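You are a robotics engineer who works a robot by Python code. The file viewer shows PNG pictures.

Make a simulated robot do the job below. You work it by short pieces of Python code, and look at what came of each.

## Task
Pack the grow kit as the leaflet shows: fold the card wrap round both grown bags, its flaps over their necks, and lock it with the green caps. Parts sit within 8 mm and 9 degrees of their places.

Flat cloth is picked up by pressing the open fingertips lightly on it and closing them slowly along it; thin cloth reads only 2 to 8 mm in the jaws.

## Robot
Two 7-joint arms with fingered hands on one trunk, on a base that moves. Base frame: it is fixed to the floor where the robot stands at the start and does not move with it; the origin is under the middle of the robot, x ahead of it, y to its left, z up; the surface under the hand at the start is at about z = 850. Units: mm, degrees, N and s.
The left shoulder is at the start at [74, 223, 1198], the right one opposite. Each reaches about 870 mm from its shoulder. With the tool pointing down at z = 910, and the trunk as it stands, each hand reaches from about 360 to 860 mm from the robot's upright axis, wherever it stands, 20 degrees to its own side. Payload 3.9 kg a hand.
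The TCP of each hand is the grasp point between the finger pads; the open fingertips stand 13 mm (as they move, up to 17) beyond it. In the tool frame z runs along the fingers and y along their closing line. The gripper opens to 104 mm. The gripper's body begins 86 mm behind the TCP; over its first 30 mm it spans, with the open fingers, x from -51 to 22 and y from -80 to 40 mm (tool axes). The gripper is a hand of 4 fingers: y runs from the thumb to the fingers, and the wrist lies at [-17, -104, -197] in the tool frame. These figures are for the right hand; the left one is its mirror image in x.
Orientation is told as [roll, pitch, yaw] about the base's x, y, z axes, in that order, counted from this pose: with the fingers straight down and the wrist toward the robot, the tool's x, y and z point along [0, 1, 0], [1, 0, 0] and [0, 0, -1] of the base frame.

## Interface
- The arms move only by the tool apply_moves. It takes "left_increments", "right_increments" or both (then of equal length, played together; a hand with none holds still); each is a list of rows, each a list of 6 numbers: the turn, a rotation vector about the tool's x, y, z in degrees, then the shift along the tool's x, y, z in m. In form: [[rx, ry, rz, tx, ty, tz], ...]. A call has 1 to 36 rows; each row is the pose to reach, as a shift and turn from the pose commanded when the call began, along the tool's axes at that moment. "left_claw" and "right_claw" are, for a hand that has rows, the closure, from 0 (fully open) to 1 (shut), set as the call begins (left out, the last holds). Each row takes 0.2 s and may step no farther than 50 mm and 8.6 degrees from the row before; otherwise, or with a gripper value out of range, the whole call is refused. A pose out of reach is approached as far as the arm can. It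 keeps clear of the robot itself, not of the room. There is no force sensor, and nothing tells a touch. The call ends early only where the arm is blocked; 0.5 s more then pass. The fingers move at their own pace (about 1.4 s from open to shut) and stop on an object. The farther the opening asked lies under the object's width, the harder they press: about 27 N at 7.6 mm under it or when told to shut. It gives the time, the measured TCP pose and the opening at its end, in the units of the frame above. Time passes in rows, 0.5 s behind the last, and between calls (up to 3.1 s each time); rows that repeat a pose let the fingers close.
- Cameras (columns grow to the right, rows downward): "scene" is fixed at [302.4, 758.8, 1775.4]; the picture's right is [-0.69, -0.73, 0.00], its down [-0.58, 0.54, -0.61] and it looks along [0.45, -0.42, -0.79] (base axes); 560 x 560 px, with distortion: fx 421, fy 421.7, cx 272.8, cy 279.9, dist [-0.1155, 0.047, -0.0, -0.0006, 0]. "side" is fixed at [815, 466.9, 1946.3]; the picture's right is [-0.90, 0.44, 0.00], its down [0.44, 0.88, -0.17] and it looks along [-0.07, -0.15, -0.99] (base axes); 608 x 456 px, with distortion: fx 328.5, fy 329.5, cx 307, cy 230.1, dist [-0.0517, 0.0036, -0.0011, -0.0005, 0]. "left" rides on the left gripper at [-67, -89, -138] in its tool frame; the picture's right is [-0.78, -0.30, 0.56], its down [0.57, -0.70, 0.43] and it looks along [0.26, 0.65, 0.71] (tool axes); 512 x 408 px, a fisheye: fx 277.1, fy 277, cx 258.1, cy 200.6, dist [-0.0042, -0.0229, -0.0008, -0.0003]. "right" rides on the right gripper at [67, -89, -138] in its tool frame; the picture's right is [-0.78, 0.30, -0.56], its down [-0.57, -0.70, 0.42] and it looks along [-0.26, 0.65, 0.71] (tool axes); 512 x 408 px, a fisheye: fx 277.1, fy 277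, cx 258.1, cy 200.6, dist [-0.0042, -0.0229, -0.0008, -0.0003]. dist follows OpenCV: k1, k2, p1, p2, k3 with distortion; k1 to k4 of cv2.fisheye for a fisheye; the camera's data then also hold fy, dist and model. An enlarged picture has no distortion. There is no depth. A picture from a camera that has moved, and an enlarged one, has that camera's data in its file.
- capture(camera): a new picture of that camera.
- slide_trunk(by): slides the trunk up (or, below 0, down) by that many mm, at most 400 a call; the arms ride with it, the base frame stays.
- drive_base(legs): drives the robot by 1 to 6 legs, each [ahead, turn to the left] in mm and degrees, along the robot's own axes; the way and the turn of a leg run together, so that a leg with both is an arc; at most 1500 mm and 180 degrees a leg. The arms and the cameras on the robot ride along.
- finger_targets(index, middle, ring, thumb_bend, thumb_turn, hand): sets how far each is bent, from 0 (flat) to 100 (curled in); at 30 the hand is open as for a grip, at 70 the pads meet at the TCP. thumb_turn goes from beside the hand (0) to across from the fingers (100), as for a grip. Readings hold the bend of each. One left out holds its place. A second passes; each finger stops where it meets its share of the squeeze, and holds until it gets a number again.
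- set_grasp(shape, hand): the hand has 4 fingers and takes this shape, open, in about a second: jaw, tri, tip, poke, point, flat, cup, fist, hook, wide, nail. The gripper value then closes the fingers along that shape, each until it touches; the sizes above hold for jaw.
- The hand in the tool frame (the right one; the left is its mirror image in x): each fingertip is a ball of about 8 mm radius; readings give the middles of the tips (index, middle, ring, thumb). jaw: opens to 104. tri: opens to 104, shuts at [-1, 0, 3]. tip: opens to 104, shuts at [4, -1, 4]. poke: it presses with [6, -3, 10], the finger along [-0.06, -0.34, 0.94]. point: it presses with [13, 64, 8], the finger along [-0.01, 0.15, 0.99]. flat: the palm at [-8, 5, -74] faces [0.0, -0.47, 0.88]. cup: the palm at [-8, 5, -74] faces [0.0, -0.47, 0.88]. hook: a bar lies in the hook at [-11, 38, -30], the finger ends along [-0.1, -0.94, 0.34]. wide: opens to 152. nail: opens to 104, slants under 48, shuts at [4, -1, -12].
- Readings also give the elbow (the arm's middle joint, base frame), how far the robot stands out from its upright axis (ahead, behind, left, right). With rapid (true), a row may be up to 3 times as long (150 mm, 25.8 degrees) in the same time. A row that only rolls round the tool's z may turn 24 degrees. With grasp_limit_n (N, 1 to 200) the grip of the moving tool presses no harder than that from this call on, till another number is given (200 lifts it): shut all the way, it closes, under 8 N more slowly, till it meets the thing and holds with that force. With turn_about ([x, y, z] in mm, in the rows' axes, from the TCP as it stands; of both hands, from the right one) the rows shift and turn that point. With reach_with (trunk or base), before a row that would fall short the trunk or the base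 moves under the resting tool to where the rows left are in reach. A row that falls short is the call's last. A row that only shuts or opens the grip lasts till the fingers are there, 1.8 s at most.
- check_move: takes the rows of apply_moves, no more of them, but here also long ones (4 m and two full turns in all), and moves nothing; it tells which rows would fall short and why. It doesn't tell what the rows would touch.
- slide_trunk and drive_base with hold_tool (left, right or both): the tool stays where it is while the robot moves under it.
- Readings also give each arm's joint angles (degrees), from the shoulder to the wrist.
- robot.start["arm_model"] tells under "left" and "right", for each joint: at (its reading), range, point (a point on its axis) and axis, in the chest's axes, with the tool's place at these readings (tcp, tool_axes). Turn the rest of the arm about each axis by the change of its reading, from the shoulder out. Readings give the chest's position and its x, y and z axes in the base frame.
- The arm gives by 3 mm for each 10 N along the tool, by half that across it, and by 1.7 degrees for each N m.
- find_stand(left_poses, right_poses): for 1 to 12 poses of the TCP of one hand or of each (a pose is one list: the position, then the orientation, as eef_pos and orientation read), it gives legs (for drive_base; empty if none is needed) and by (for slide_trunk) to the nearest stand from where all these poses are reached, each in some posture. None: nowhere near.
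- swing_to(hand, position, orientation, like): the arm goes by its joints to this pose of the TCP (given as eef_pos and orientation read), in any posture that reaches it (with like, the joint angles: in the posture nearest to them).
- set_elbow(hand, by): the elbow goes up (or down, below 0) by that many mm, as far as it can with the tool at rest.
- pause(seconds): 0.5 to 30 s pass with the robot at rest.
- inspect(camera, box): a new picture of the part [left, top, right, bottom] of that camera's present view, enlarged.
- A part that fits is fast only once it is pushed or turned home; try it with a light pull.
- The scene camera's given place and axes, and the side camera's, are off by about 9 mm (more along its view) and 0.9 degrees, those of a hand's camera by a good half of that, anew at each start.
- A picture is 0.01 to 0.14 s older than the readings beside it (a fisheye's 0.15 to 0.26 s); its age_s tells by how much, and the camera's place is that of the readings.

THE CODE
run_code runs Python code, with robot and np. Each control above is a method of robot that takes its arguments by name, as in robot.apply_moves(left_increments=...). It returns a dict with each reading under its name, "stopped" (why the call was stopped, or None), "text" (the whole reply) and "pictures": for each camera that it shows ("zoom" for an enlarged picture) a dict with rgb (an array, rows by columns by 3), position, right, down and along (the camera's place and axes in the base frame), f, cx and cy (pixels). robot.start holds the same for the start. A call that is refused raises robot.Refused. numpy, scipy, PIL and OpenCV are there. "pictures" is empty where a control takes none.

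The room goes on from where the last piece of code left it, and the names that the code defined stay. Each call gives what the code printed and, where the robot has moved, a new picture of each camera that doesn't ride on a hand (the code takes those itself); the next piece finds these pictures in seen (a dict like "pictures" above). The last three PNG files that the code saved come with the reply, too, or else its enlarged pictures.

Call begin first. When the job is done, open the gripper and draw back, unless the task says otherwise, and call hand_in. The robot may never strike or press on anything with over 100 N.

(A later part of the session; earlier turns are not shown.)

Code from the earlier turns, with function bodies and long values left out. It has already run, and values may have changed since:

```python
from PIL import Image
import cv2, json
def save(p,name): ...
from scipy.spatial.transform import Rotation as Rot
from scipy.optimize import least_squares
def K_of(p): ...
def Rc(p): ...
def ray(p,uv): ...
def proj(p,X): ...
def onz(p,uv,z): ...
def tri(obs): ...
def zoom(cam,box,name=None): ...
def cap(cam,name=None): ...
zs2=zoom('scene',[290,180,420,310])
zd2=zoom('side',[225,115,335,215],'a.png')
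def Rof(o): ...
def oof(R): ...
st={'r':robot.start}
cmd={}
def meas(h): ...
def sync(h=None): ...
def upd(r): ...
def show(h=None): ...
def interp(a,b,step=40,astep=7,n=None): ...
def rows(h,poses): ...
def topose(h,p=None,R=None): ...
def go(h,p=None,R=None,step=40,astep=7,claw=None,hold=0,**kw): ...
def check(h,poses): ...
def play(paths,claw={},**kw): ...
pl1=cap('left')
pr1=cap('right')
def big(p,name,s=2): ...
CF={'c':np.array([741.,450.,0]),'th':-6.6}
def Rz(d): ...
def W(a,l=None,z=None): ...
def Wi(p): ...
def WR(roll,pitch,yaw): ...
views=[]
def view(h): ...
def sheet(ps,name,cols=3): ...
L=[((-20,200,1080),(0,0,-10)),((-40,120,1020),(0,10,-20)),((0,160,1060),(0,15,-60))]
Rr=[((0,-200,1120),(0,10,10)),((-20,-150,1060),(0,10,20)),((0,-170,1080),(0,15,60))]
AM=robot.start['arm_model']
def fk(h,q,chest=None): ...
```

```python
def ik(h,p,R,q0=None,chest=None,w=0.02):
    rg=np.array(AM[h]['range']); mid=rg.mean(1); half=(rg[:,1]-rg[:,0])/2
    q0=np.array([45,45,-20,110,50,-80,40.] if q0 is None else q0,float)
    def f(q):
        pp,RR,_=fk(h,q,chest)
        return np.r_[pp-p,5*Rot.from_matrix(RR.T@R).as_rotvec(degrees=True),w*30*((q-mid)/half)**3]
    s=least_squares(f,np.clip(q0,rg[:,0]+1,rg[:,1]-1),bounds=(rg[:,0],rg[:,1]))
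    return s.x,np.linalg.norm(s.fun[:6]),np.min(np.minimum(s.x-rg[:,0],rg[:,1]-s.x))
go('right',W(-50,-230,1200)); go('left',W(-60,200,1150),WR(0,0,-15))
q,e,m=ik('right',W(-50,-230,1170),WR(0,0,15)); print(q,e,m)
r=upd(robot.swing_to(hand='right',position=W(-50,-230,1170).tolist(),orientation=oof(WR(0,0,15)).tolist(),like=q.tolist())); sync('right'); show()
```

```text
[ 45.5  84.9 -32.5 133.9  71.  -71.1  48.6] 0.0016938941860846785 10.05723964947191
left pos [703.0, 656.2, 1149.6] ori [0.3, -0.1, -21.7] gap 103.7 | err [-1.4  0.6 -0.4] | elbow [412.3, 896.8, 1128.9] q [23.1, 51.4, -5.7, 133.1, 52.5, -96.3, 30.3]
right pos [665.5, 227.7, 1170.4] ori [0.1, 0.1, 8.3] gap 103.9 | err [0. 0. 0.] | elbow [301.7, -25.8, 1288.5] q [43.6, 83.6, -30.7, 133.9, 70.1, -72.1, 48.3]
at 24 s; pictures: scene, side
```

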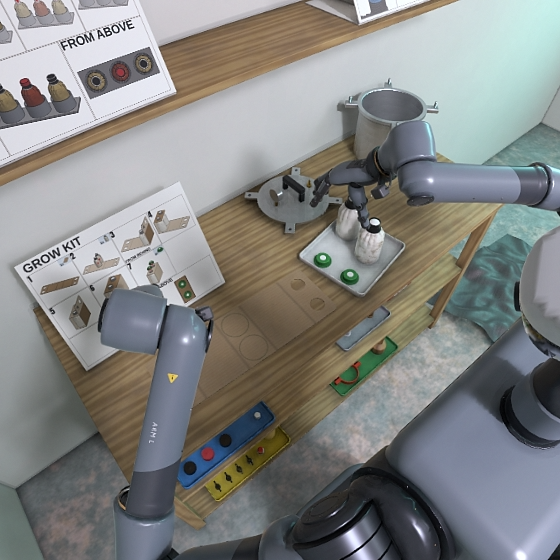

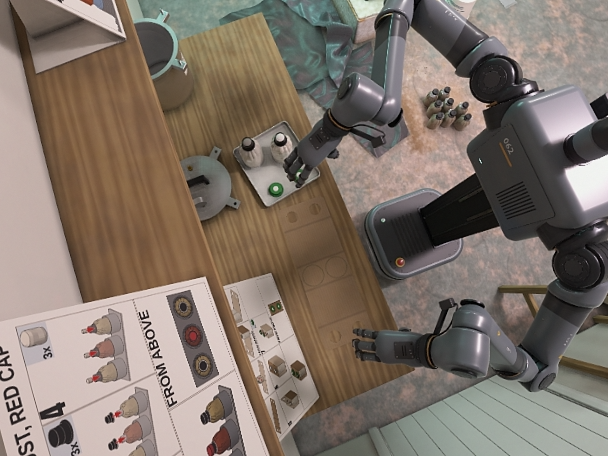

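```python
def go2(L=None,Rg=None,step=40,astep=7,claw={},hold=0,**kw):
    T={}
    if L is not None: T['left']=topose('left',*L)
    if Rg is not None: T['right']=topose('right',*Rg)
    n=max(len(interp(cmd[h],T[h],step,astep)) for h in T)
    return play({h:interp(cmd[h],T[h],n=n)+[T[h]]*hold for h in T},claw,**kw)
def view(h):
    p=cap(h); p['hand']=h; p['tp'],p['tR']=meas(h); views.append(p); return p
def settle(t=0.6): return upd(robot.pause(seconds=t))
L=[((-20,230,1060),(0,10,-10)),((-30,170,980),(0,15,-25)),((10,200,1040),(0,15,-70)),((-20,250,960),(0,20,-50))]
Rr=[((0,-200,1120),(0,10,10)),((-20,-170,1000),(0,15,20)),((0,-170,1100),(0,15,60)),((-60,-300,1080),(0,10,-20))]
vs=[]
for (pl_,ol),(pr_,or_) in zip(L,Rr):
    r=go2((W(pl_),WR(*ol)),(W(pr_),WR(*or_)))
    if r.get('bad'): break
    settle(); vs+= [view('left'),view('right')]
sheet(vs[0::2],'a.png',2); sheet(vs[1::2],'b.png',2); show()
```

```text
left pos [748.3, 700.5, 962.1] ori [0.1, 19.9, -56.5] gap 103.7 | err [-1.6 -0.1  2.1] | elbow [432.5, 885.6, 1130.4] q [28.4, 51.0, -25.0, 100.9, 63.9, -85.8, -16.7]
right pos [647.1, 159.1, 1080.9] ori [0.1, 10.0, -26.6] gap 103.9 | err [0.2 0.2 0.9] | elbow [294.5, -27.2, 1284.5] q [40.8, 85.8, -42.4, 131.4, 61.4, -80.6, 78.7]
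at 34 s; pictures: scene, side, a.png, b.png
```

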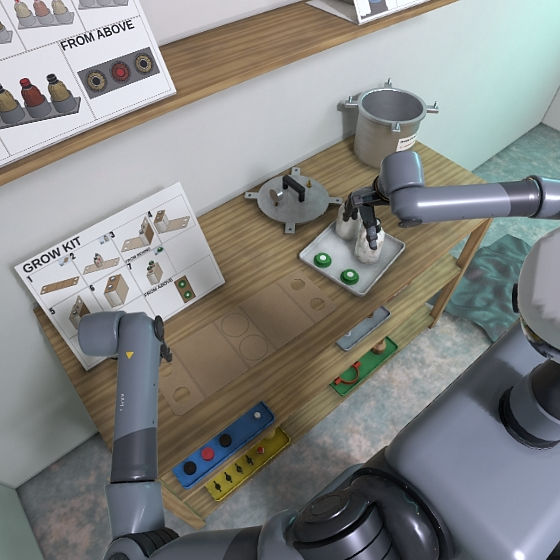

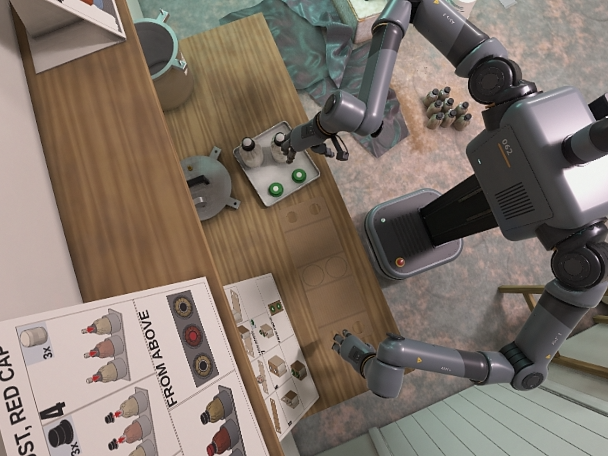

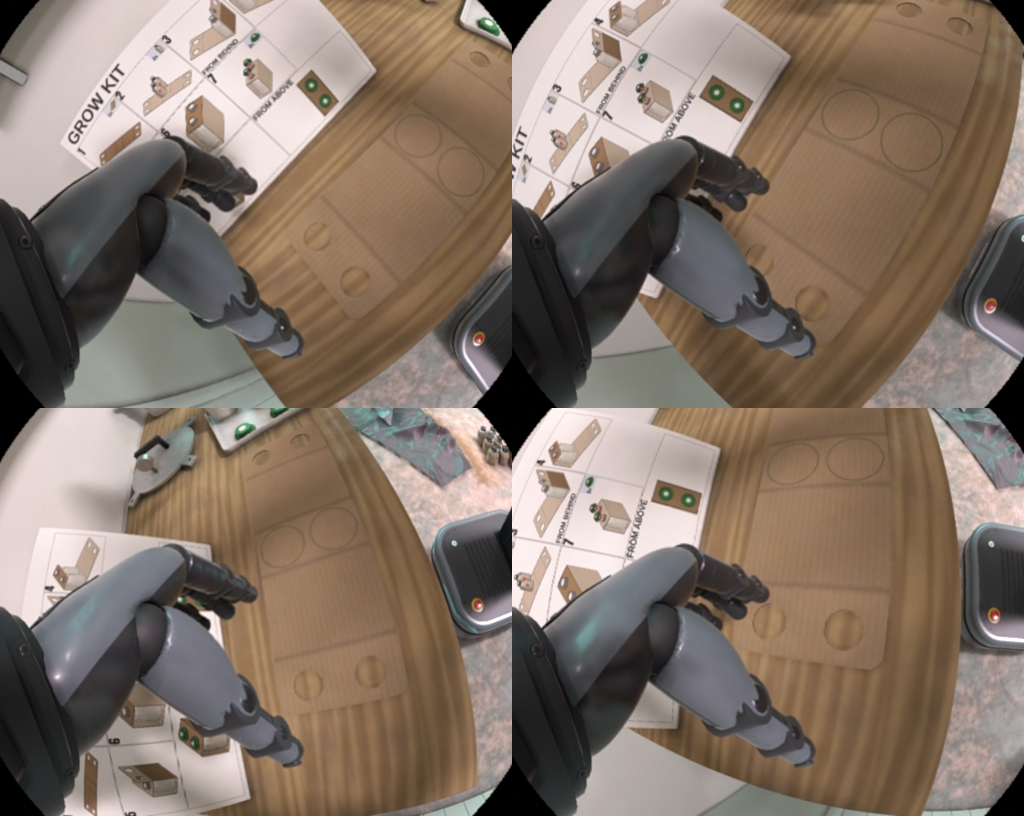

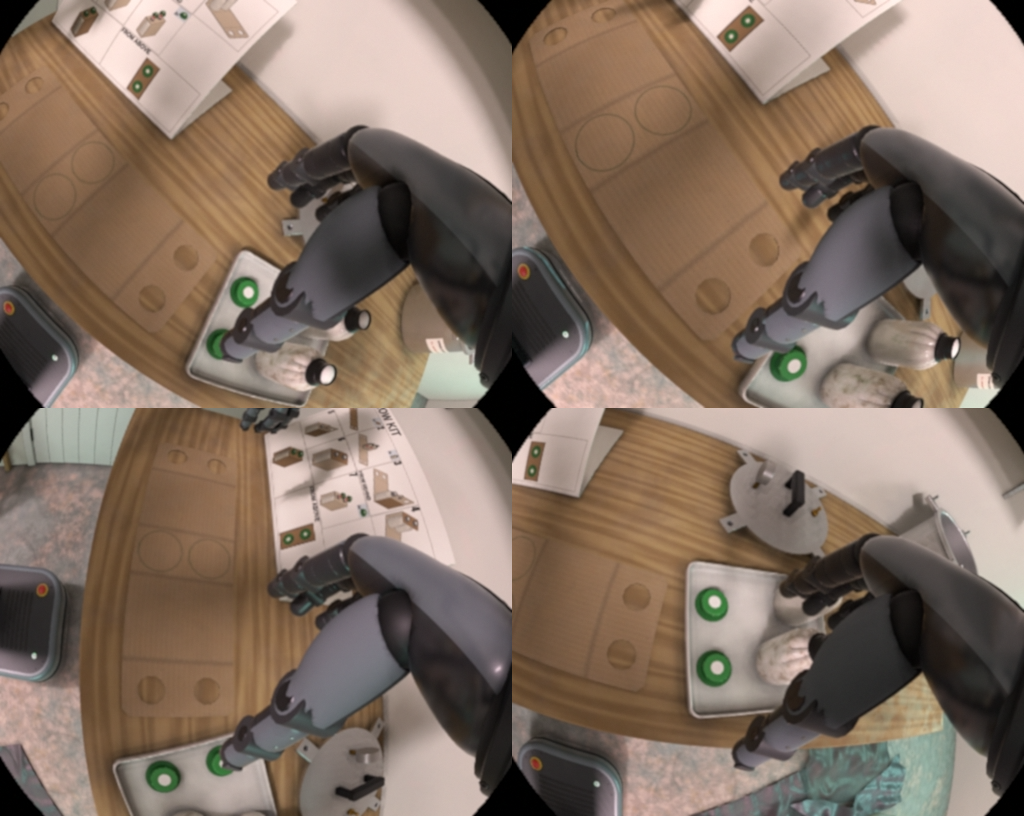

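```python
def ortho(p,z=851,ar=(-130,130),lr=(290,-370),s=1.5):
    a=np.arange(ar[1],ar[0],-1/s); l=np.arange(lr[0],lr[1],-1/s)
    Lg,Ag=np.meshgrid(l,a); X=W(np.c_[Ag.ravel(),Lg.ravel(),np.full(Ag.size,z)])
    uv=proj(p,X).reshape(Ag.shape+(2,)).astype(np.float32)
    return cv2.remap(p['rgb'],uv[...,0],uv[...,1],cv2.INTER_CUBIC)
zS=zoom('scene',[135,235,365,425]); zD=zoom('side',[255,165,385,380])
ims=[ortho(p,s=1) for p in [zS,zD]+views]
for im in ims:
    cv2.line(im,(290,0),(290,260),(255,0,0),1); cv2.line(im,(0,130),(660,130),(255,0,0),1)
sheet(ims,'a.png',2)
```

```text
at 34 s; pictures: a.png
```

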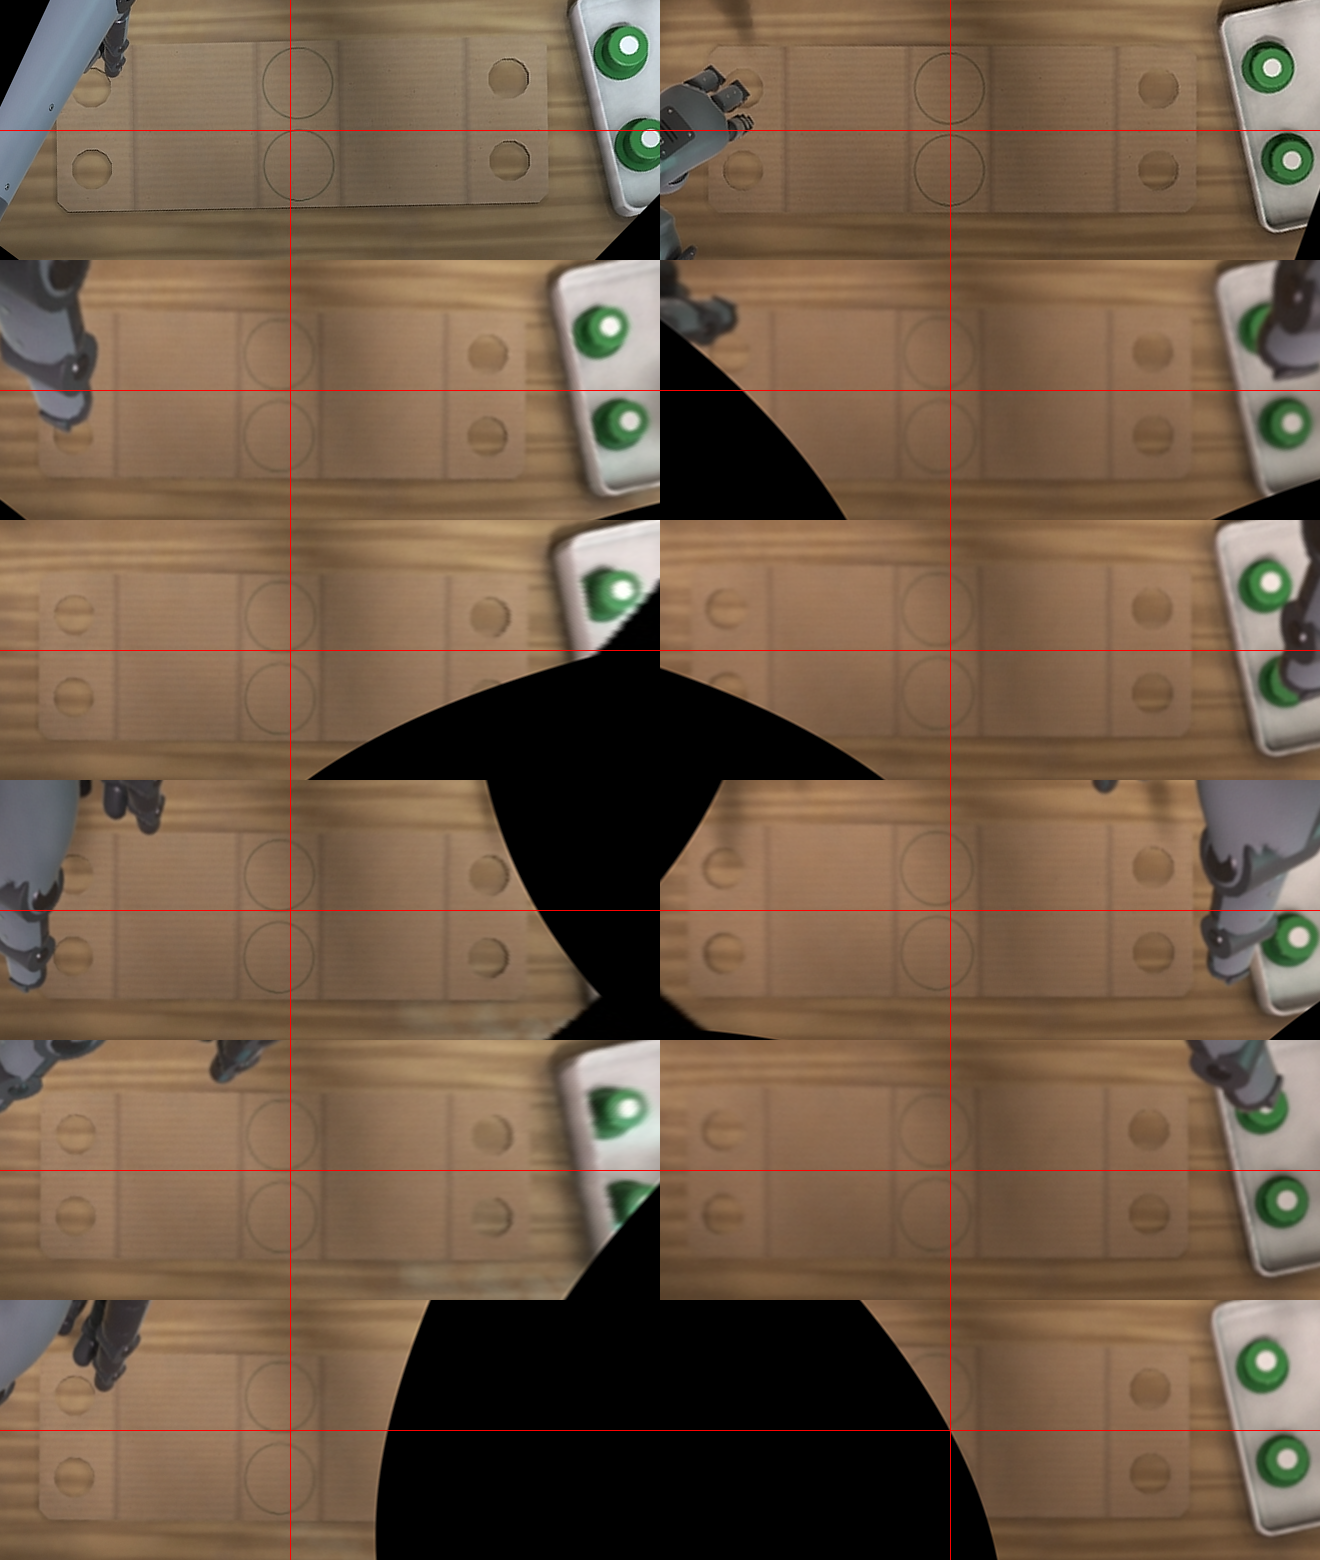

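```python
from scipy import ndimage as ndi
from scipy.optimize import minimize
def gray(p,ch=None):
    g=p['rgb'].astype(np.float32); return g.mean(2) if ch is None else g[...,ch]
def samp(p,g,X):
    uv=np.atleast_2d(proj(p,X)); return ndi.map_coordinates(g,[uv[:,1],uv[:,0]],order=1,cval=np.nan)
ang=np.linspace(0,2*np.pi,90,endpoint=False); CS=np.c_[np.cos(ang),np.sin(ang)]
def ringpts(c,r,z): return W(np.c_[c[0]+r*CS[:,0],c[1]+r*CS[:,1],np.full(len(ang),z)])
def fitring(p,c0,r0,kind,z=851):
    g=np.log(gray(p,0)+5)
    def sc(x):
        if kind=='line':
            v=samp(p,g,ringpts(x[:2],x[2],z))-0.5*(samp(p,g,ringpts(x[:2],x[2]-2.5,z))+samp(p,g,ringpts(x[:2],x[2]+2.5,z)))
            v=np.clip(v,-.12,.12)
        else:
            v=-np.clip(np.abs(samp(p,g,ringpts(x[:2],x[2]-1,z))-samp(p,g,ringpts(x[:2],x[2]+1,z))),0,.08)
        return np.nan_to_num(v).mean()
    best=min(([c0[0]+i,c0[1]+j,r0] for i in np.arange(-7,7.1,1) for j in np.arange(-7,7.1,1)),key=sc)
    s=minimize(sc,best,method='Nelder-Mead',options={'initial_simplex':np.vstack([best,best+np.eye(3)*.7]),'xatol':.02,'fatol':1e-6})
    return s.x,s.fun
allv=[zS,zD]+views
zS['hand']='scene'; zD['hand']='side'
# rough features per view read from the sheet (column, row in the tile)
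rough={0:{'A':(298,83),'B':(299,165),'LB':(92,169),'RA':(508,78),'RB':(509,161)},
1:{'A':(289,88),'B':(289,170),'LB':(83,171),'RA':(498,88),'RB':(498,170)},
2:{'A':(279,94),'B':(279,176),'RA':(488,94),'RB':(487,176)},
3:{'A':(279,93),'B':(279,177),'RA':(493,93),'RB':(493,177)},
4:{'A':(280,96),'B':(280,178),'LA':(74,95),'LB':(73,177),'RA':(490,97)},
5:{'A':(277,89),'B':(277,173),'LA':(66,88),'LB':(67,172),'RA':(492,89),'RB':(492,173)},
6:{'A':(280,95),'B':(279,177),'RA':(489,96),'RB':(488,178)},
7:{'A':(277,88),'B':(277,173),'LA':(63,88),'LB':(63,173),'RA':(493,88),'RB':(493,173)},
8:{'A':(282,95),'B':(282,177),'LA':(76,94),'LB':(75,175),'RA':(492,95),'RB':(492,177)},
9:{'A':(275,90),'B':(275,174),'LA':(63,90),'LB':(63,175),'RA':(489,90),'RB':(489,174)},
10:{'A':(280,96),'B':(280,178),'LB':(74,177)},
11:{'RA':(490,89),'RB':(490,174)}}
obs=[]
for i,d in rough.items():
    out=[]
    for k,(c,rw) in d.items():
        c0=(130-rw,290-c); line=len(k)==1
        x,f=fitring(allv[i],c0,35.5 if line else 20,'line' if line else 'edge')
        dev=np.hypot(x[0]-c0[0],x[1]-c0[1])
        if dev>2.5: x=np.r_[c0,0]
        obs.append((i,k,proj(allv[i],W(x[0],x[1],851)),1. if line else .4)); out.append((k,x.round(1).tolist()))
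    print(i,allv[i]['hand'],out)
def whitedot(p,uv,rad):
    g=p['rgb'].astype(float).min(2); u,v=int(round(uv[0])),int(round(uv[1])); R=int(rad)
    sub=g[v-R:v+R+1,u-R:u+R+1]; sub=cv2.resize(sub,None,fx=4,fy=4,interpolation=cv2.INTER_CUBIC)
    c=sub[4*R-2:4*R+6,4*R-2:4*R+6].mean(); thr=(c+np.percentile(sub,10))/2
    lab,n=ndi.label(sub>thr); m=lab==lab[4*R+2,4*R+2]; yy,xx=np.nonzero(m)
    return np.array([(xx.mean()+.5)/4-.5+u-R,(yy.mean()+.5)/4-.5+v-R]),m.sum()/16
caps_r={0:{'CA':(628,45),'CB':(650,138)},1:{'CA':(612,68),'CB':(632,160)},2:{'CA':(610,66),'CB':(630,161)},3:{'CB':(632,163)},4:{'CA':(622,71)},5:{'CA':(610,62)},7:{'CB':(638,157)},9:{'CB':(627,160)},11:{'CA':(606,61),'CB':(627,159)}}
for i,d in caps_r.items():
    for k,(c,rw) in d.items():
        uv=proj(allv[i],W(130-rw,290-c,851)); 
        try:
            q,a=whitedot(allv[i],uv,14); print(i,k,uv,q,a); obs.append((i,k,q,1.))
        except Exception as e: print(i,k,'fail')
```

```text
0 scene [('A', [47.8, -7.4, 35.0]), ('B', [-34.7, -8.7, 35.2]), ('LB', [-38.5, 198.7, 20.5]), ('RA', [52.4, -218.9, 20.7]), ('RB', [-30.0, -219.0, 20.6])]
1 side [('A', [42.1, 1.1, 34.7]), ('B', [-39.9, 1.1, 34.7]), ('LB', [-40.1, 207.2, 20.4]), ('RA', [41.9, -208.1, 20.3]), ('RB', [-40.3, -208.4, 20.3])]
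2 left [('A', [35.9, 11.1, 34.7]), ('B', [-45.7, 11.4, 34.8]), ('RA', [36.1, -197.7, 20.2]), ('RB', [-46.2, -197.2, 20.3])]
3 right [('A', [37.3, 11.0, 35.5]), ('B', [-45.9, 10.5, 35.5]), ('RA', [38.2, -202.4, 20.4]), ('RB', [-45.3, -203.0, 20.9])]
4 left [('A', [33.7, 9.9, 34.8]), ('B', [-48.4, 10.3, 34.8]), ('LA', [35.6, 216.3, 20.5]), ('LB', [-46.8, 216.9, 20.4]), ('RA', [33.0, -200.5, 20.6])]
5 right [('A', [41.1, 12.7, 35.6]), ('B', [-42.8, 12.4, 35.6]), ('LA', [41.6, 224.4, 21.2]), ('LB', [-41.4, 223.4, 20.3]), ('RA', [42.1, -201.9, 20.7]), ('RB', [-42.6, -202.2, 20.7])]
6 left [('A', [35.1, 11.0, 34.8]), ('B', [-46.7, 11.5, 34.8]), ('RA', [35.1, -199.6, 20.6]), ('RB', [-47.2, -198.5, 20.5])]
7 right [('A', [41.9, 13.7, 36.1]), ('B', [-42.8, 13.4, 36.0]), ('LA', [42.0, 227.1, 21.3]), ('LB', [-42.7, 226.6, 21.6]), ('RA', [43.4, -202.8, 21.1]), ('RB', [-42.3, -203.0, 20.9])]
8 left [('A', [35.3, 8.4, 34.9]), ('B', [-46.7, 8.8, 34.8]), ('LA', [36.2, 214.5, 20.5]), ('LB', [-45.7, 215.0, 20.4]), ('RA', [35.2, -203.1, 20.6]), ('RB', [-46.8, -202.4, 20.3])]
9 right [('A', [39.7, 15.7, 35.7]), ('B', [-44.1, 15.6, 35.7]), ('LA', [39.6, 229.4, 20.3]), ('LB', [-43.7, 227.6, 21.1]), ('RA', [40.6, -198.5, 21.0]), ('RB', [-43.7, -198.9, 20.8])]
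10 left [('A', [33.4, 10.0, 34.8]), ('B', [-48.3, 10.7, 34.7]), ('LB', [-46.7, 216.1, 20.5])]
11 right [('RA', [41.4, -199.6, 21.1]), ('RB', [-43.2, -199.6, 20.9])]
0 CA [455. 104.] [455.2 103.6] 141.1875
0 CB [520.8 143.4] [520.7 143.3] 153.625
1 CA [210.4  49. ] [210.   49.2] 98.375
1 CB [258.9  20. ] [259.   20.3] 97.5625
2 CA [432.5  97.2] [432.4  97.3] 47.4375
2 CB [474.8 106.7] [474.6 106.8] 50.3125
3 CB [222.  380.3] [221.9 380.1] 67.125
4 CA [489.   22.7] [486.2  22.8] 355.25
5 CA [247.8 291.9] [248.1 292. ] 102.25
7 CB [281.6 365.6] [281.8 365.7] 144.375
9 CB [164.1 371.9] [164.  371.6] 129.375
11 CA [202.5 193.8] [202.3 193.4] 127.875
11 CB [204.9 259.5] [204.8 259.2] 148.0625
at 34 s; pictures: none, as the robot has not moved
```

```python
obs=[o for o in obs if not (o[0]==4 and o[1]=='CA')]
CAM={k:np.zeros(6) for k in ['scene','side','left','right']}
def corr(p,c=None,extra=None):
    c=CAM[p['hand']] if c is None else c
    if extra is not None: c=c+extra
    Rm=Rc(p); U,_,Vt=np.linalg.svd(Rm); Rm=U@Vt
    Rn=Rm@Rot.from_rotvec(np.radians(c[3:])).as_matrix()
    q=dict(p); q['position']=np.array(p['position'],float)+Rm@c[:3]; q['right'],q['down'],q['along']=Rn.T; return q
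names=['A','B','LA','LB','RA','RB','CA','CB']
X0={'A':(37,10,851),'B':(-45,10,851),'LA':(37,216,851),'LB':(-45,216,851),'RA':(37,-199,851),'RB':(-45,-199,851),'CA':(64,-310,872),'CB':(-28,-330,872)}
def unpack(x):
    cams={k:x[6*i:6*i+6] for i,k in enumerate(CAM)}; o=24
    zc=x[o]; P={}
    for j,n in enumerate(names): P[n]=np.r_[x[o+2+2*j:o+4+2*j],zc if n[0]!='C' else x[o+1]]
    ex=x[o+2+16:].reshape(-1,6)
    return cams,P,ex
def res(x):
    cams,P,ex=unpack(x); r=[]
    cv={i:corr(allv[i],cams[allv[i]['hand']],ex[i] if i>1 else None) for i in range(len(allv))}
    for i,k,uv,w in obs:
        r+=list((proj(cv[i],W(P[k]))-uv)*w/(0.25 if i>1 else .4))
    for k in cams:
        s=(6,.6) if k in('scene','side') else (3.5,.35)
        r+=list(cams[k][:3]/s[0])+list(cams[k][3:]/s[1])
    r+=list((ex[:,:3]/.4).ravel())+list((ex[:,3:]/.06).ravel())
    return np.array(r)
x0=np.r_[np.zeros(24),851,872,np.array([X0[n][:2] for n in names]).ravel(),np.zeros(6*len(allv))]
s=least_squares(res,x0,loss='soft_l1'); cams,P,ex=unpack(s.x)
cov=np.linalg.inv(s.jac.T@s.jac); sd=np.sqrt(np.diag(cov))
np.set_printoptions(precision=2,suppress=True)
for i,k in enumerate(cams): print(k,cams[k],sd[6*i:6*i+6])
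print(P, sd[24:30]); print(np.sqrt(np.mean(s.fun[:2*len(obs)]**2))); print(ex)
```

```text
scene [-4.41  3.98 -7.82 -0.58 -0.01  0.69] [5.66 5.96 2.94 0.31 0.29 0.17]
side [ 2.46  1.69 -2.12 -0.16  0.35 -0.29] [6.01 5.45 2.93 0.28 0.31 0.17]
left [-0.19 -3.57 -4.19 -0.3  -0.1  -0.42] [1.4  1.46 2.38 0.18 0.17 0.12]
right [-3.7   2.07  4.4   0.03 -0.13 -0.22] [1.38 1.22 2.52 0.14 0.18 0.11]
{'A': array([ 34.3 ,   9.22, 856.47]), 'B': array([-47.19,   8.81, 856.47]), 'LA': array([ 33.74, 214.72, 856.47]), 'LB': array([-47.76, 214.19, 856.47]), 'RA': array([  36.04, -199.2 ,  856.47]), 'RB': array([ -45.85, -199.6 ,  856.47]), 'CA': array([  56.57, -306.99,  873.01]), 'CB': array([ -34.12, -326.95,  873.01])} [3.22 3.37 0.7  0.59 0.63 0.58]
0.3086640796755317
[[ 0.   -0.   -0.   -0.   -0.   -0.  ]
 [-0.    0.   -0.   -0.   -0.   -0.  ]
 [-0.03 -0.15 -0.03  0.04  0.   -0.01]
 [ 0.04  0.03  0.06 -0.01  0.02  0.01]
 [-0.04  0.19  0.22 -0.04 -0.03  0.  ]
 [-0.39  0.22 -0.09 -0.02 -0.11 -0.03]
 [ 0.55 -0.13 -0.14  0.01  0.05  0.01]
 [-0.18 -0.13 -0.06  0.02 -0.03  0.03]
 [ 0.02  0.2   0.06 -0.04  0.01  0.02]
 [ 0.22 -0.03  0.05  0.    0.03 -0.01]
 [-0.39 -0.12 -0.14  0.02 -0.03 -0.03]
 [ 0.19 -0.05  0.08  0.01  0.03 -0.  ]]
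at 34 s; pictures: none, as the robot has not moved
```

```python
for k in CAM: CAM[k]=cams[k].copy()
go('left',W(-10,120,1000),WR(0,0,-10))
r=upd(robot.set_grasp(shape='nail',hand='left')); print(r['left_fingertips'],r['left_bend'],r['left_finger_gap'])
for c in [0.3,0.5,0.6,0.7,0.8,0.9,1.0]:
    r=go('left',claw=c,hold=3); print(c,r['left_fingertips'],r['left_bend'],r['left_finger_gap'])
r=go('left',claw=0.65,hold=3)
print(check('right',[(W(-40,-60,1000),WR(45,0,20))]))
```

```text
[[-12.7, 57.8, 2.7], [10.8, -3.1, -41.5], [29.8, -8.1, -48.7], [-0.3, -60.0, 0.9]] [32.0, 90.0, 92.0, 30.0, 98.0] 98.3
0.3 [[-11.0, 41.8, 4.6], [11.3, -3.6, -45.5], [29.2, -7.0, -54.0], [-0.4, -45.6, 3.4]] [43.0, 93.0, 95.0, 41.0, 99.0] 75.4
0.5 [[-9.5, 32.6, -9.1], [11.3, -3.6, -45.5], [29.2, -7.0, -54.0], [-1.3, -35.2, -9.8]] [57.0, 93.0, 95.0, 40.0, 100.0] 52.1
0.6 [[-10.1, 28.4, -11.0], [11.0, -4.3, -46.9], [29.2, -7.0, -54.0], [-0.6, -30.0, -13.0]] [64.0, 93.0, 95.0, 42.0, 100.0] 41.5
0.7 [[-9.2, 22.0, -11.9], [10.9, -3.3, -46.6], [29.2, -7.0, -54.0], [-0.1, -24.6, -12.6]] [70.0, 93.0, 95.0, 50.0, 100.0] 31.2
0.8 [[-8.7, 17.1, -12.3], [10.9, -4.0, -44.5], [29.2, -7.0, -54.0], [-1.6, -18.4, -14.3]] [72.0, 93.0, 95.0, 50.0, 100.0] 20.4
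0.9 [[-8.3, 11.8, -12.6], [10.3, -4.0, -46.1], [29.2, -7.0, -54.0], [0.1, -13.8, -12.9]] [74.0, 93.0, 95.0, 50.0, 100.0] 9.8
1.0 [[-6.8, 1.5, -12.3], [11.2, -3.6, -53.3], [29.7, -7.0, -59.8], [1.9, -3.8, -13.7]] [77.0, 97.0, 99.0, 59.0, 100.0] 0.2
every row is in reach
right fingertips at the last pose, as now bent (base frame): [[749.0, 419.0, 1006.0], [753.0, 404.0, 989.0], [758.0, 384.0, 975.0], [635.0, 381.0, 999.0]]
at 49 s; pictures: scene, side
```

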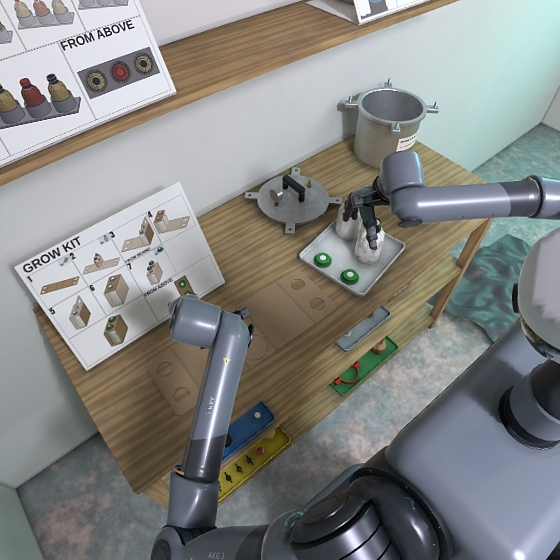

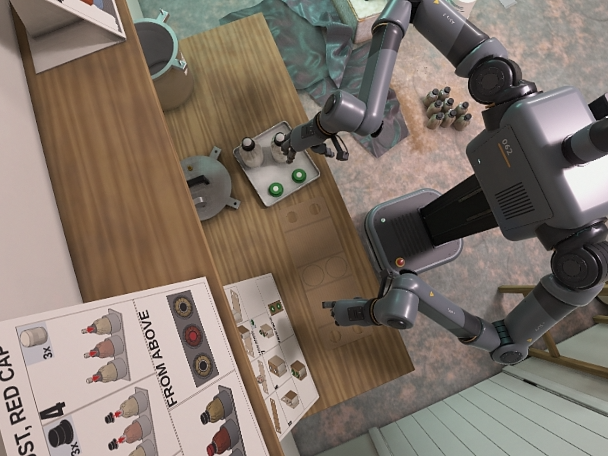

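```python
T=(W(40,-40,1000),WR(0,-25,55)); print(check('right',[T]))
r=go('right',*T); settle(); v=view('right'); show()
big(v,'a.png')
uv=proj(corr(v),meas('left')[0]); print(uv)
z=zoom('right',[uv[0]-60,uv[1]-70,uv[0]+60,uv[1]+26],'b.png')
pl=cap('left'); zoom('left',[190,150,350,350],'c.png')
```

```text
every row is in reach
right fingertips at the last pose, as now bent (base frame): [[803.0, 454.0, 1022.0], [821.0, 440.0, 1021.0], [838.0, 423.0, 1025.0], [740.0, 365.0, 973.0]]
left pos [742.8, 571.7, 1000.1] ori [-0.1, 0.1, -16.7] gap 35.9 | err [-2.06  1.35  0.1 ] | elbow [408.7, 838.2, 1074.6] q [22.1, 38.2, -30.5, 118.4, 24.8, -81.3, 37.6]
right pos [775.3, 406.4, 999.1] ori [-0.4, -25.0, 48.7] gap 103.9 | err [-0.84  0.73 -0.9 ] | elbow [401.9, 44.4, 1195.2] q [51.4, 54.9, -68.5, 104.9, 52.7, -17.2, 17.6]
[154.38  97.54]
at 53 s; pictures: scene, side, a.png, b.png, c.png
```

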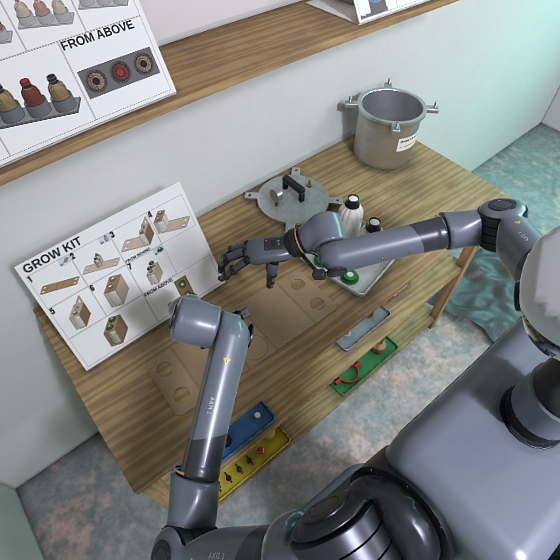

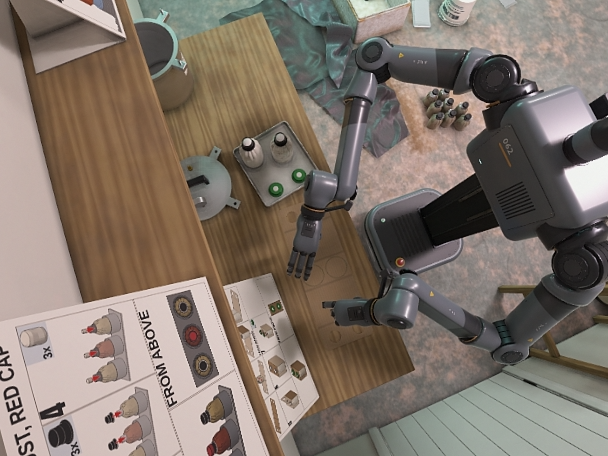

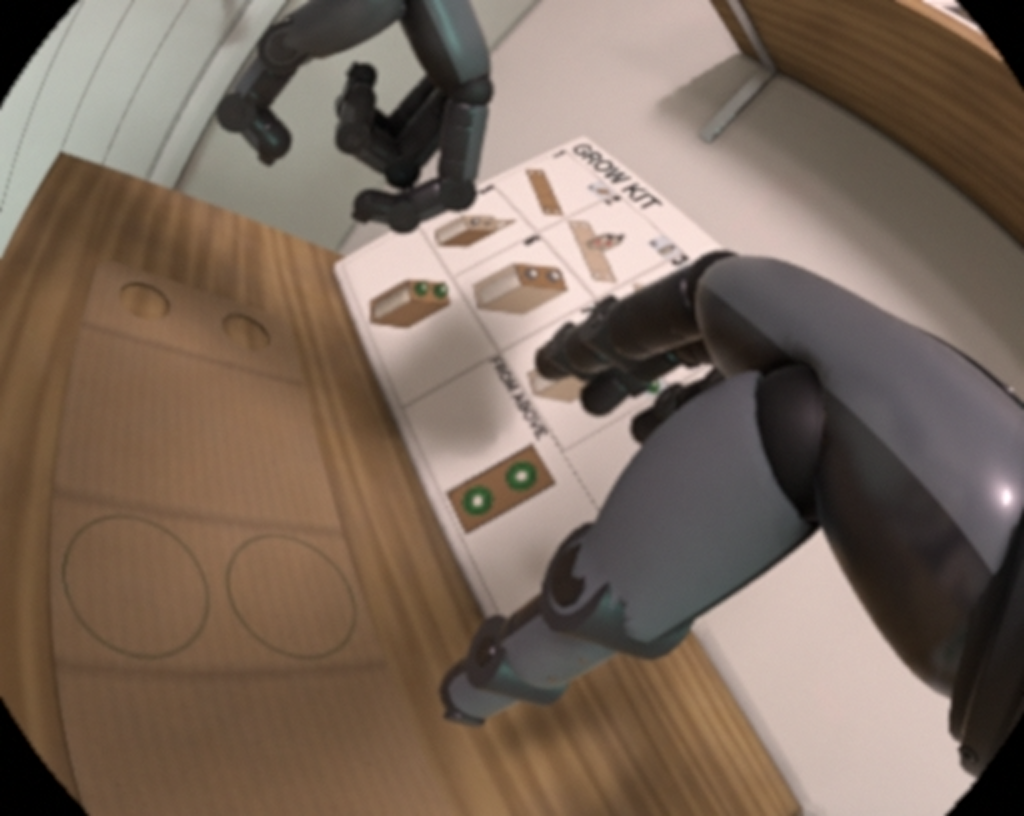

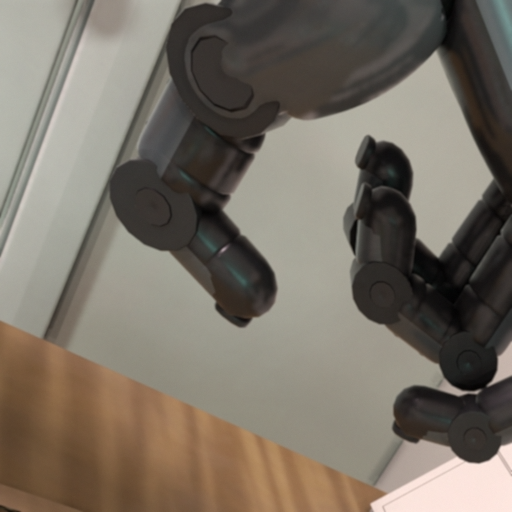

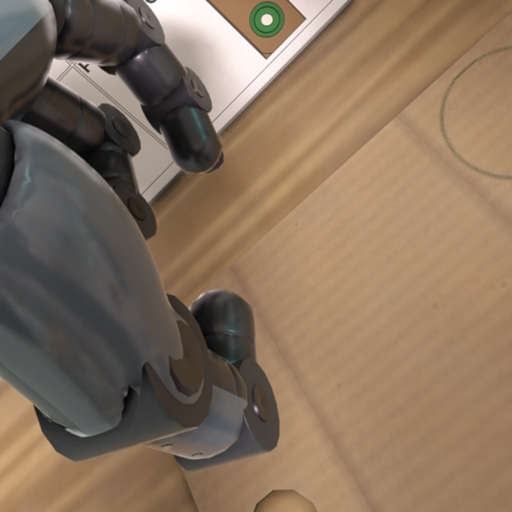

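```python
def fine(h,p=None,R=None,tol=0.6,it=3,**kw):
    tgt=topose(h,p,R); r=go(h,*tgt,**kw)
    if r.get('bad'): return r
    for i in range(it):
        settle(0.5); m=meas(h)
        e=np.linalg.norm(m[0]-tgt[0]); ea=np.degrees(Rot.from_matrix(m[1].T@tgt[1]).magnitude())
        if e<tol and ea<0.35: break
        sync(h); r=go(h,*tgt)
    return r
def tips(h):
    p,R=meas(h); return Wi(p+np.array(st['r'][h+'_fingertips'])@R.T)
go('right',W(0,-170,1100),WR(0,0,20))
fine('left',W(-20,300,890),WR(0,0,-10))
fine('left',W(-20,300,864))
for z in [862,860,858,856,854,852,850,848,846,844]:
    r=go('left',W(-20,300,z),hold=1); t=tips('left')
    print(z,r['left_eef_pos'][2],r['left_orientation'],t[0,2].round(1),t[3,2].round(1),r['left_fingertips'][0],r['left_fingertips'][3],r['left_finger_gap'])
    if r['left_eef_pos'][2]-z>1.8 or r.get('bad'): break
zoom('left',[190,150,350,350],'c.png')
```

```text
862 863.2 [-0.4, -0.3, -16.7] 875.2 876.1 [-9.3, 25.7, -11.8] [-0.1, -26.9, -13.0] 35.9
860 861.1 [-0.4, -0.3, -16.7] 873.1 874.0 [-9.3, 25.7, -11.8] [-0.1, -26.9, -13.0] 35.9
858 857.1 [-0.4, -0.2, -16.7] 869.1 870.0 [-9.3, 25.7, -11.8] [-0.1, -26.9, -13.0] 35.9
856 854.9 [-0.4, -0.2, -16.7] 866.9 867.8 [-9.3, 25.7, -11.8] [-0.1, -26.9, -13.0] 35.9
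854 855.0 [-0.4, -0.2, -16.7] 867.0 867.9 [-9.3, 25.7, -11.8] [-0.1, -26.9, -13.0] 35.9
852 852.3 [-0.4, -0.2, -16.7] 864.3 865.2 [-9.3, 25.7, -11.8] [-0.1, -26.9, -13.0] 35.9
850 849.5 [-0.4, -0.3, -16.7] 861.5 862.4 [-9.3, 25.7, -11.8] [-0.1, -26.9, -13.0] 35.9
848 847.2 [-0.4, -0.3, -16.7] 859.2 860.1 [-9.3, 25.7, -11.8] [-0.1, -26.9, -13.0] 35.9
846 846.9 [-0.4, -0.3, -16.7] 858.9 859.8 [-9.3, 25.7, -11.8] [-0.1, -26.9, -13.0] 35.9
844 845.4 [-0.4, -0.3, -16.7] 857.4 857.9 [-9.3, 25.7, -11.8] [-1.3, -27.5, -12.6] 36.3
at 70 s; pictures: scene, side, c.png
```

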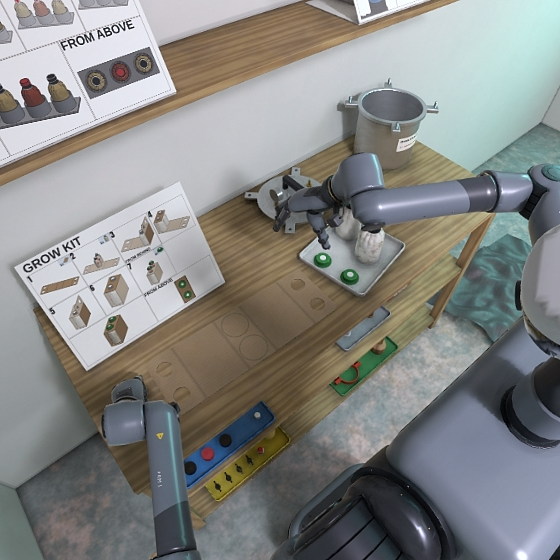

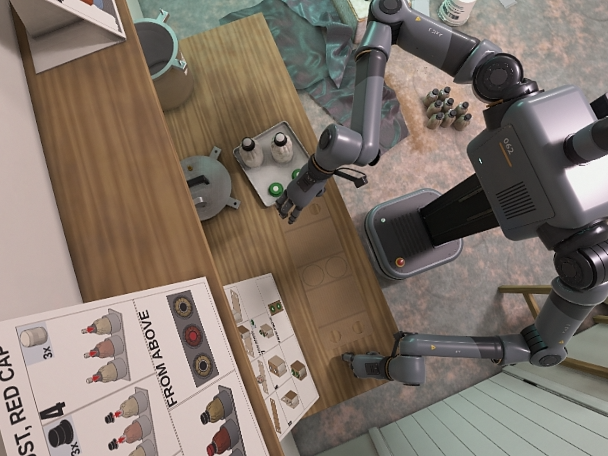

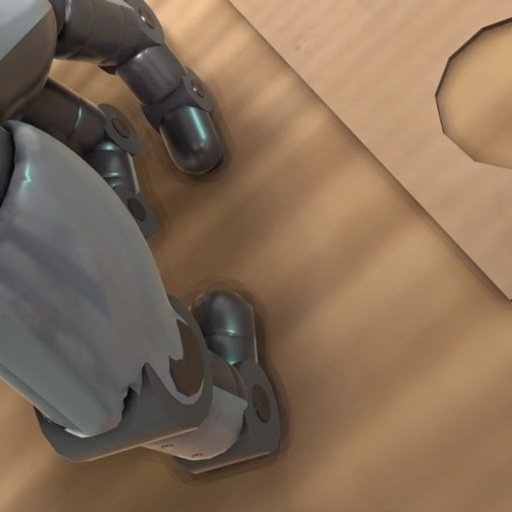

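```python
for z in [843,841.5,840]:
    r=go('left',W(-20,300,z),hold=1); t=tips('left')
    print(z,r['left_eef_pos'],r['left_orientation'],t[0,2].round(1),t[3,2].round(1),r['left_fingertips'][0],r['left_fingertips'][3],r['left_finger_gap'])
    if r['left_eef_pos'][2]-z>2.5 or r.get('bad'): break
vt=view('left'); big(vt,'a.png')
r=go('left',W(-20,300,900)); print(r['left_fingertips'])
```

```text
843 [757.2, 750.6, 845.0] [-0.4, -0.3, -16.7] 857.4 857.9 [-8.8, 24.9, -12.2] [-0.6, -26.4, -13.0] 36.6
841.5 [756.8, 750.0, 845.0] [-0.3, -0.5, -16.7] 858.0 858.3 [-9.5, 24.9, -12.7] [0.0, -26.8, -13.5] 36.6
[[-8.8, 25.0, -11.5], [10.3, -4.6, -46.0], [30.1, -6.5, -54.4], [-1.0, -27.8, -13.0]]
at 72 s; pictures: scene, side, a.png
```

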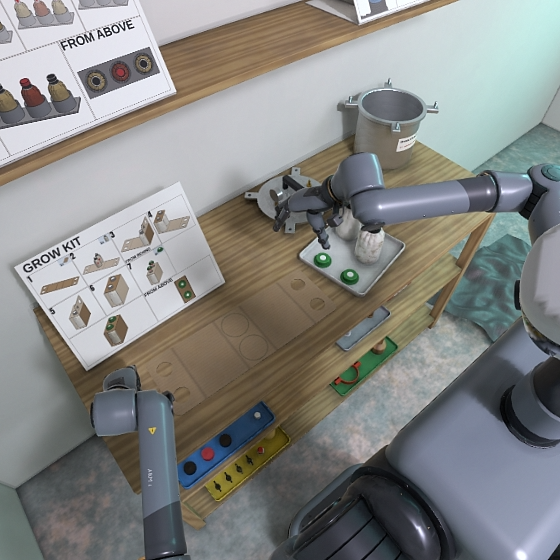

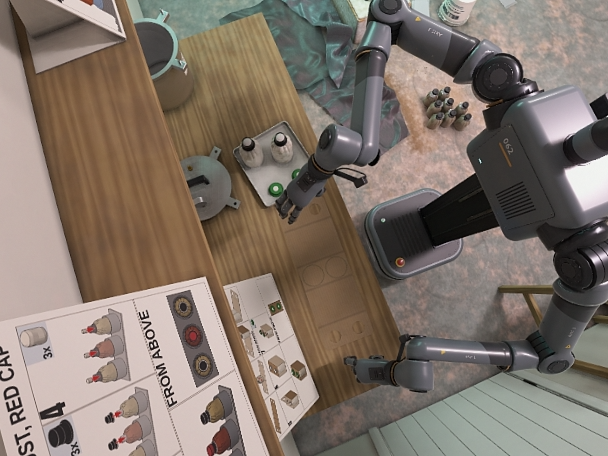

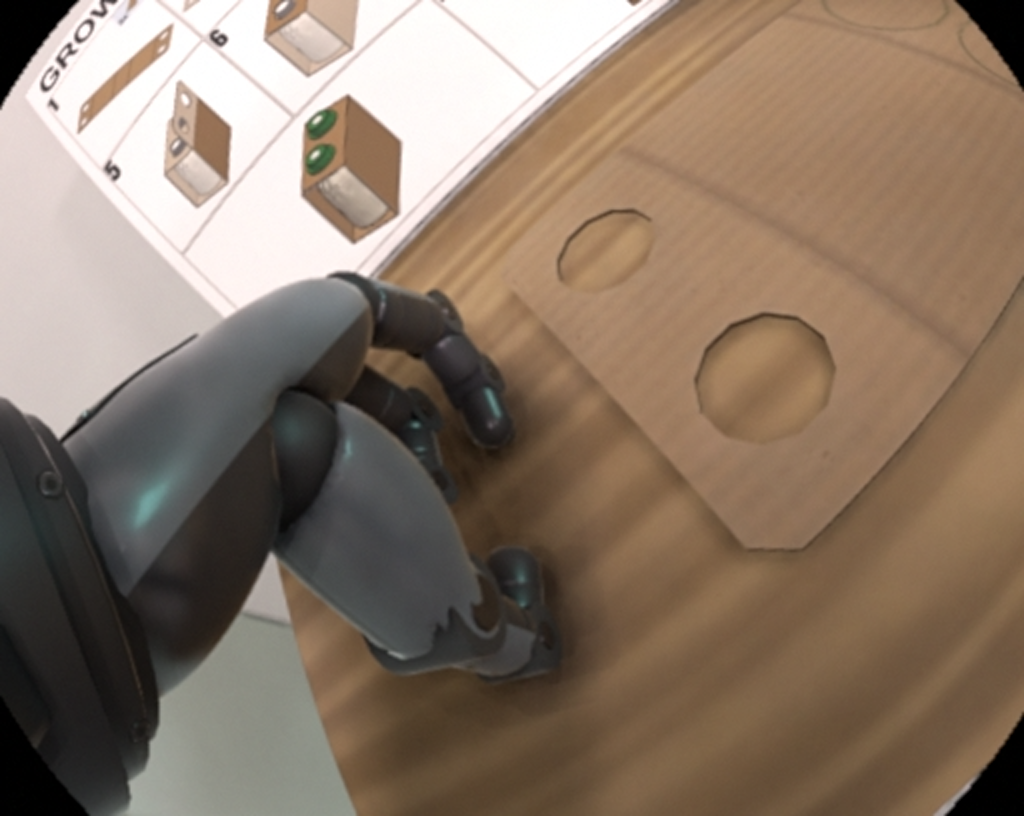

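```python
def ortho_sheet(ps,name,**k): sheet([ortho(corr(p),**k) for p in ps],name,1)
def solve_cal():
    global cams,P,ex
    def res2(x): return np.r_[res(x),(x[24]-851.2)/.3]
    x0=np.r_[np.zeros(24),851,872,np.array([X0[n][:2] for n in names]).ravel(),np.zeros(6*len(allv))]
    s=least_squares(res2,x0,loss='soft_l1'); cams,P,ex=unpack(s.x)
    for k in CAM: CAM[k]=cams[k].copy(); print(k,cams[k])
    print(P, np.sqrt(np.mean(s.fun[:2*len(obs)]**2)))
solve_cal()
for vv,ks in [(v,['A','B','LA','LB']),(vt,['LA','LB'])]:
    allv.append(vv); i=len(allv)-1; c=corr(vv)
    for k in ks:
        line=len(k)==1; x,f=fitring(c,P[k][:2],35 if line else 20.4,'line' if line else 'edge'); print(k,x,f)
        obs.append((i,k,proj(c,W(x[0],x[1],851)),.6 if line else .3))
solve_cal(); print(ex[-2:])
go2((W(-20,280,1000),WR(0,0,-15)),(W(-30,-290,1060),WR(0,0,-10)))
print(Wi(onz(corr(zd2|{'hand':'side'}),(155,123),1000)),Wi(onz(corr(zd2|{'hand':'side'}),(304,102),1000)))
zs2['hand']='scene'; zd2['hand']='side'
for a,b in [((269,83),(155,123)),((359,184),(304,102))]:
    X,e=tri([(corr(zs2),a),(corr(zd2),b)]); print(Wi(X),e)
```

```text
scene [-4.32  4.71 -6.77 -0.68 -0.03  0.65]
side [ 2.25  1.72 -0.24 -0.19  0.33 -0.3 ]
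left [ 1.01 -2.6  -0.82 -0.41 -0.01 -0.42]
right [-4.83  2.96  8.23 -0.02 -0.23 -0.24]
{'A': array([ 34.81,   9.32, 851.25]), 'B': array([-46.91,   8.86, 851.25]), 'LA': array([ 34.2 , 215.43, 851.25]), 'LB': array([-47.55, 214.92, 851.25]), 'RA': array([  36.61, -199.67,  851.25]), 'RB': array([ -45.5 , -200.13,  851.25]), 'CA': array([  57.19, -307.71,  867.89]), 'CB': array([ -33.68, -327.82,  867.89])} 0.30025332390004766
A [34.24 10.17 34.79] -0.09650002419948578
B [-47.42   9.79  34.84] -0.11067413538694382
LA [ 32.98 217.27  20.48] -0.05385901778936386
LB [-48.23 216.54  20.44] -0.05523768067359924
LA [ 36.45 214.41  20.6 ] -0.06771309673786163
LB [-46.61 214.32  20.25] -0.07635252922773361
scene [-4.33  4.84 -7.28 -0.67 -0.02  0.63]
side [ 2.31  1.74 -0.79 -0.19  0.34 -0.33]
left [ 1.39 -1.5  -0.75 -0.29 -0.03 -0.48]
right [-4.5   3.16  8.06 -0.01 -0.26 -0.25]
{'A': array([ 34.58,   9.39, 851.29]), 'B': array([-47.15,   8.93, 851.29]), 'LA': array([ 33.9 , 215.47, 851.29]), 'LB': array([-47.87, 215.05, 851.29]), 'RA': array([  36.49, -199.72,  851.29]), 'RB': array([ -45.65, -200.22,  851.29]), 'CA': array([  57.16, -307.81,  867.86]), 'CB': array([ -33.75, -327.97,  867.86])} 0.32015392485740984
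[[ 0.18  0.2   0.06 -0.02  0.02 -0.02]
 [ 0.05  0.24  0.05 -0.02  0.    0.  ]]
[  94.16 -435.77 1000.  ] [  -5.63 -416.8  1000.  ]
[  94.42 -439.21  992.69] [0.2, 0.2]
[  -6.1  -420.35  991.59] [0.4, 0.4]
at 73 s; pictures: scene, side
```

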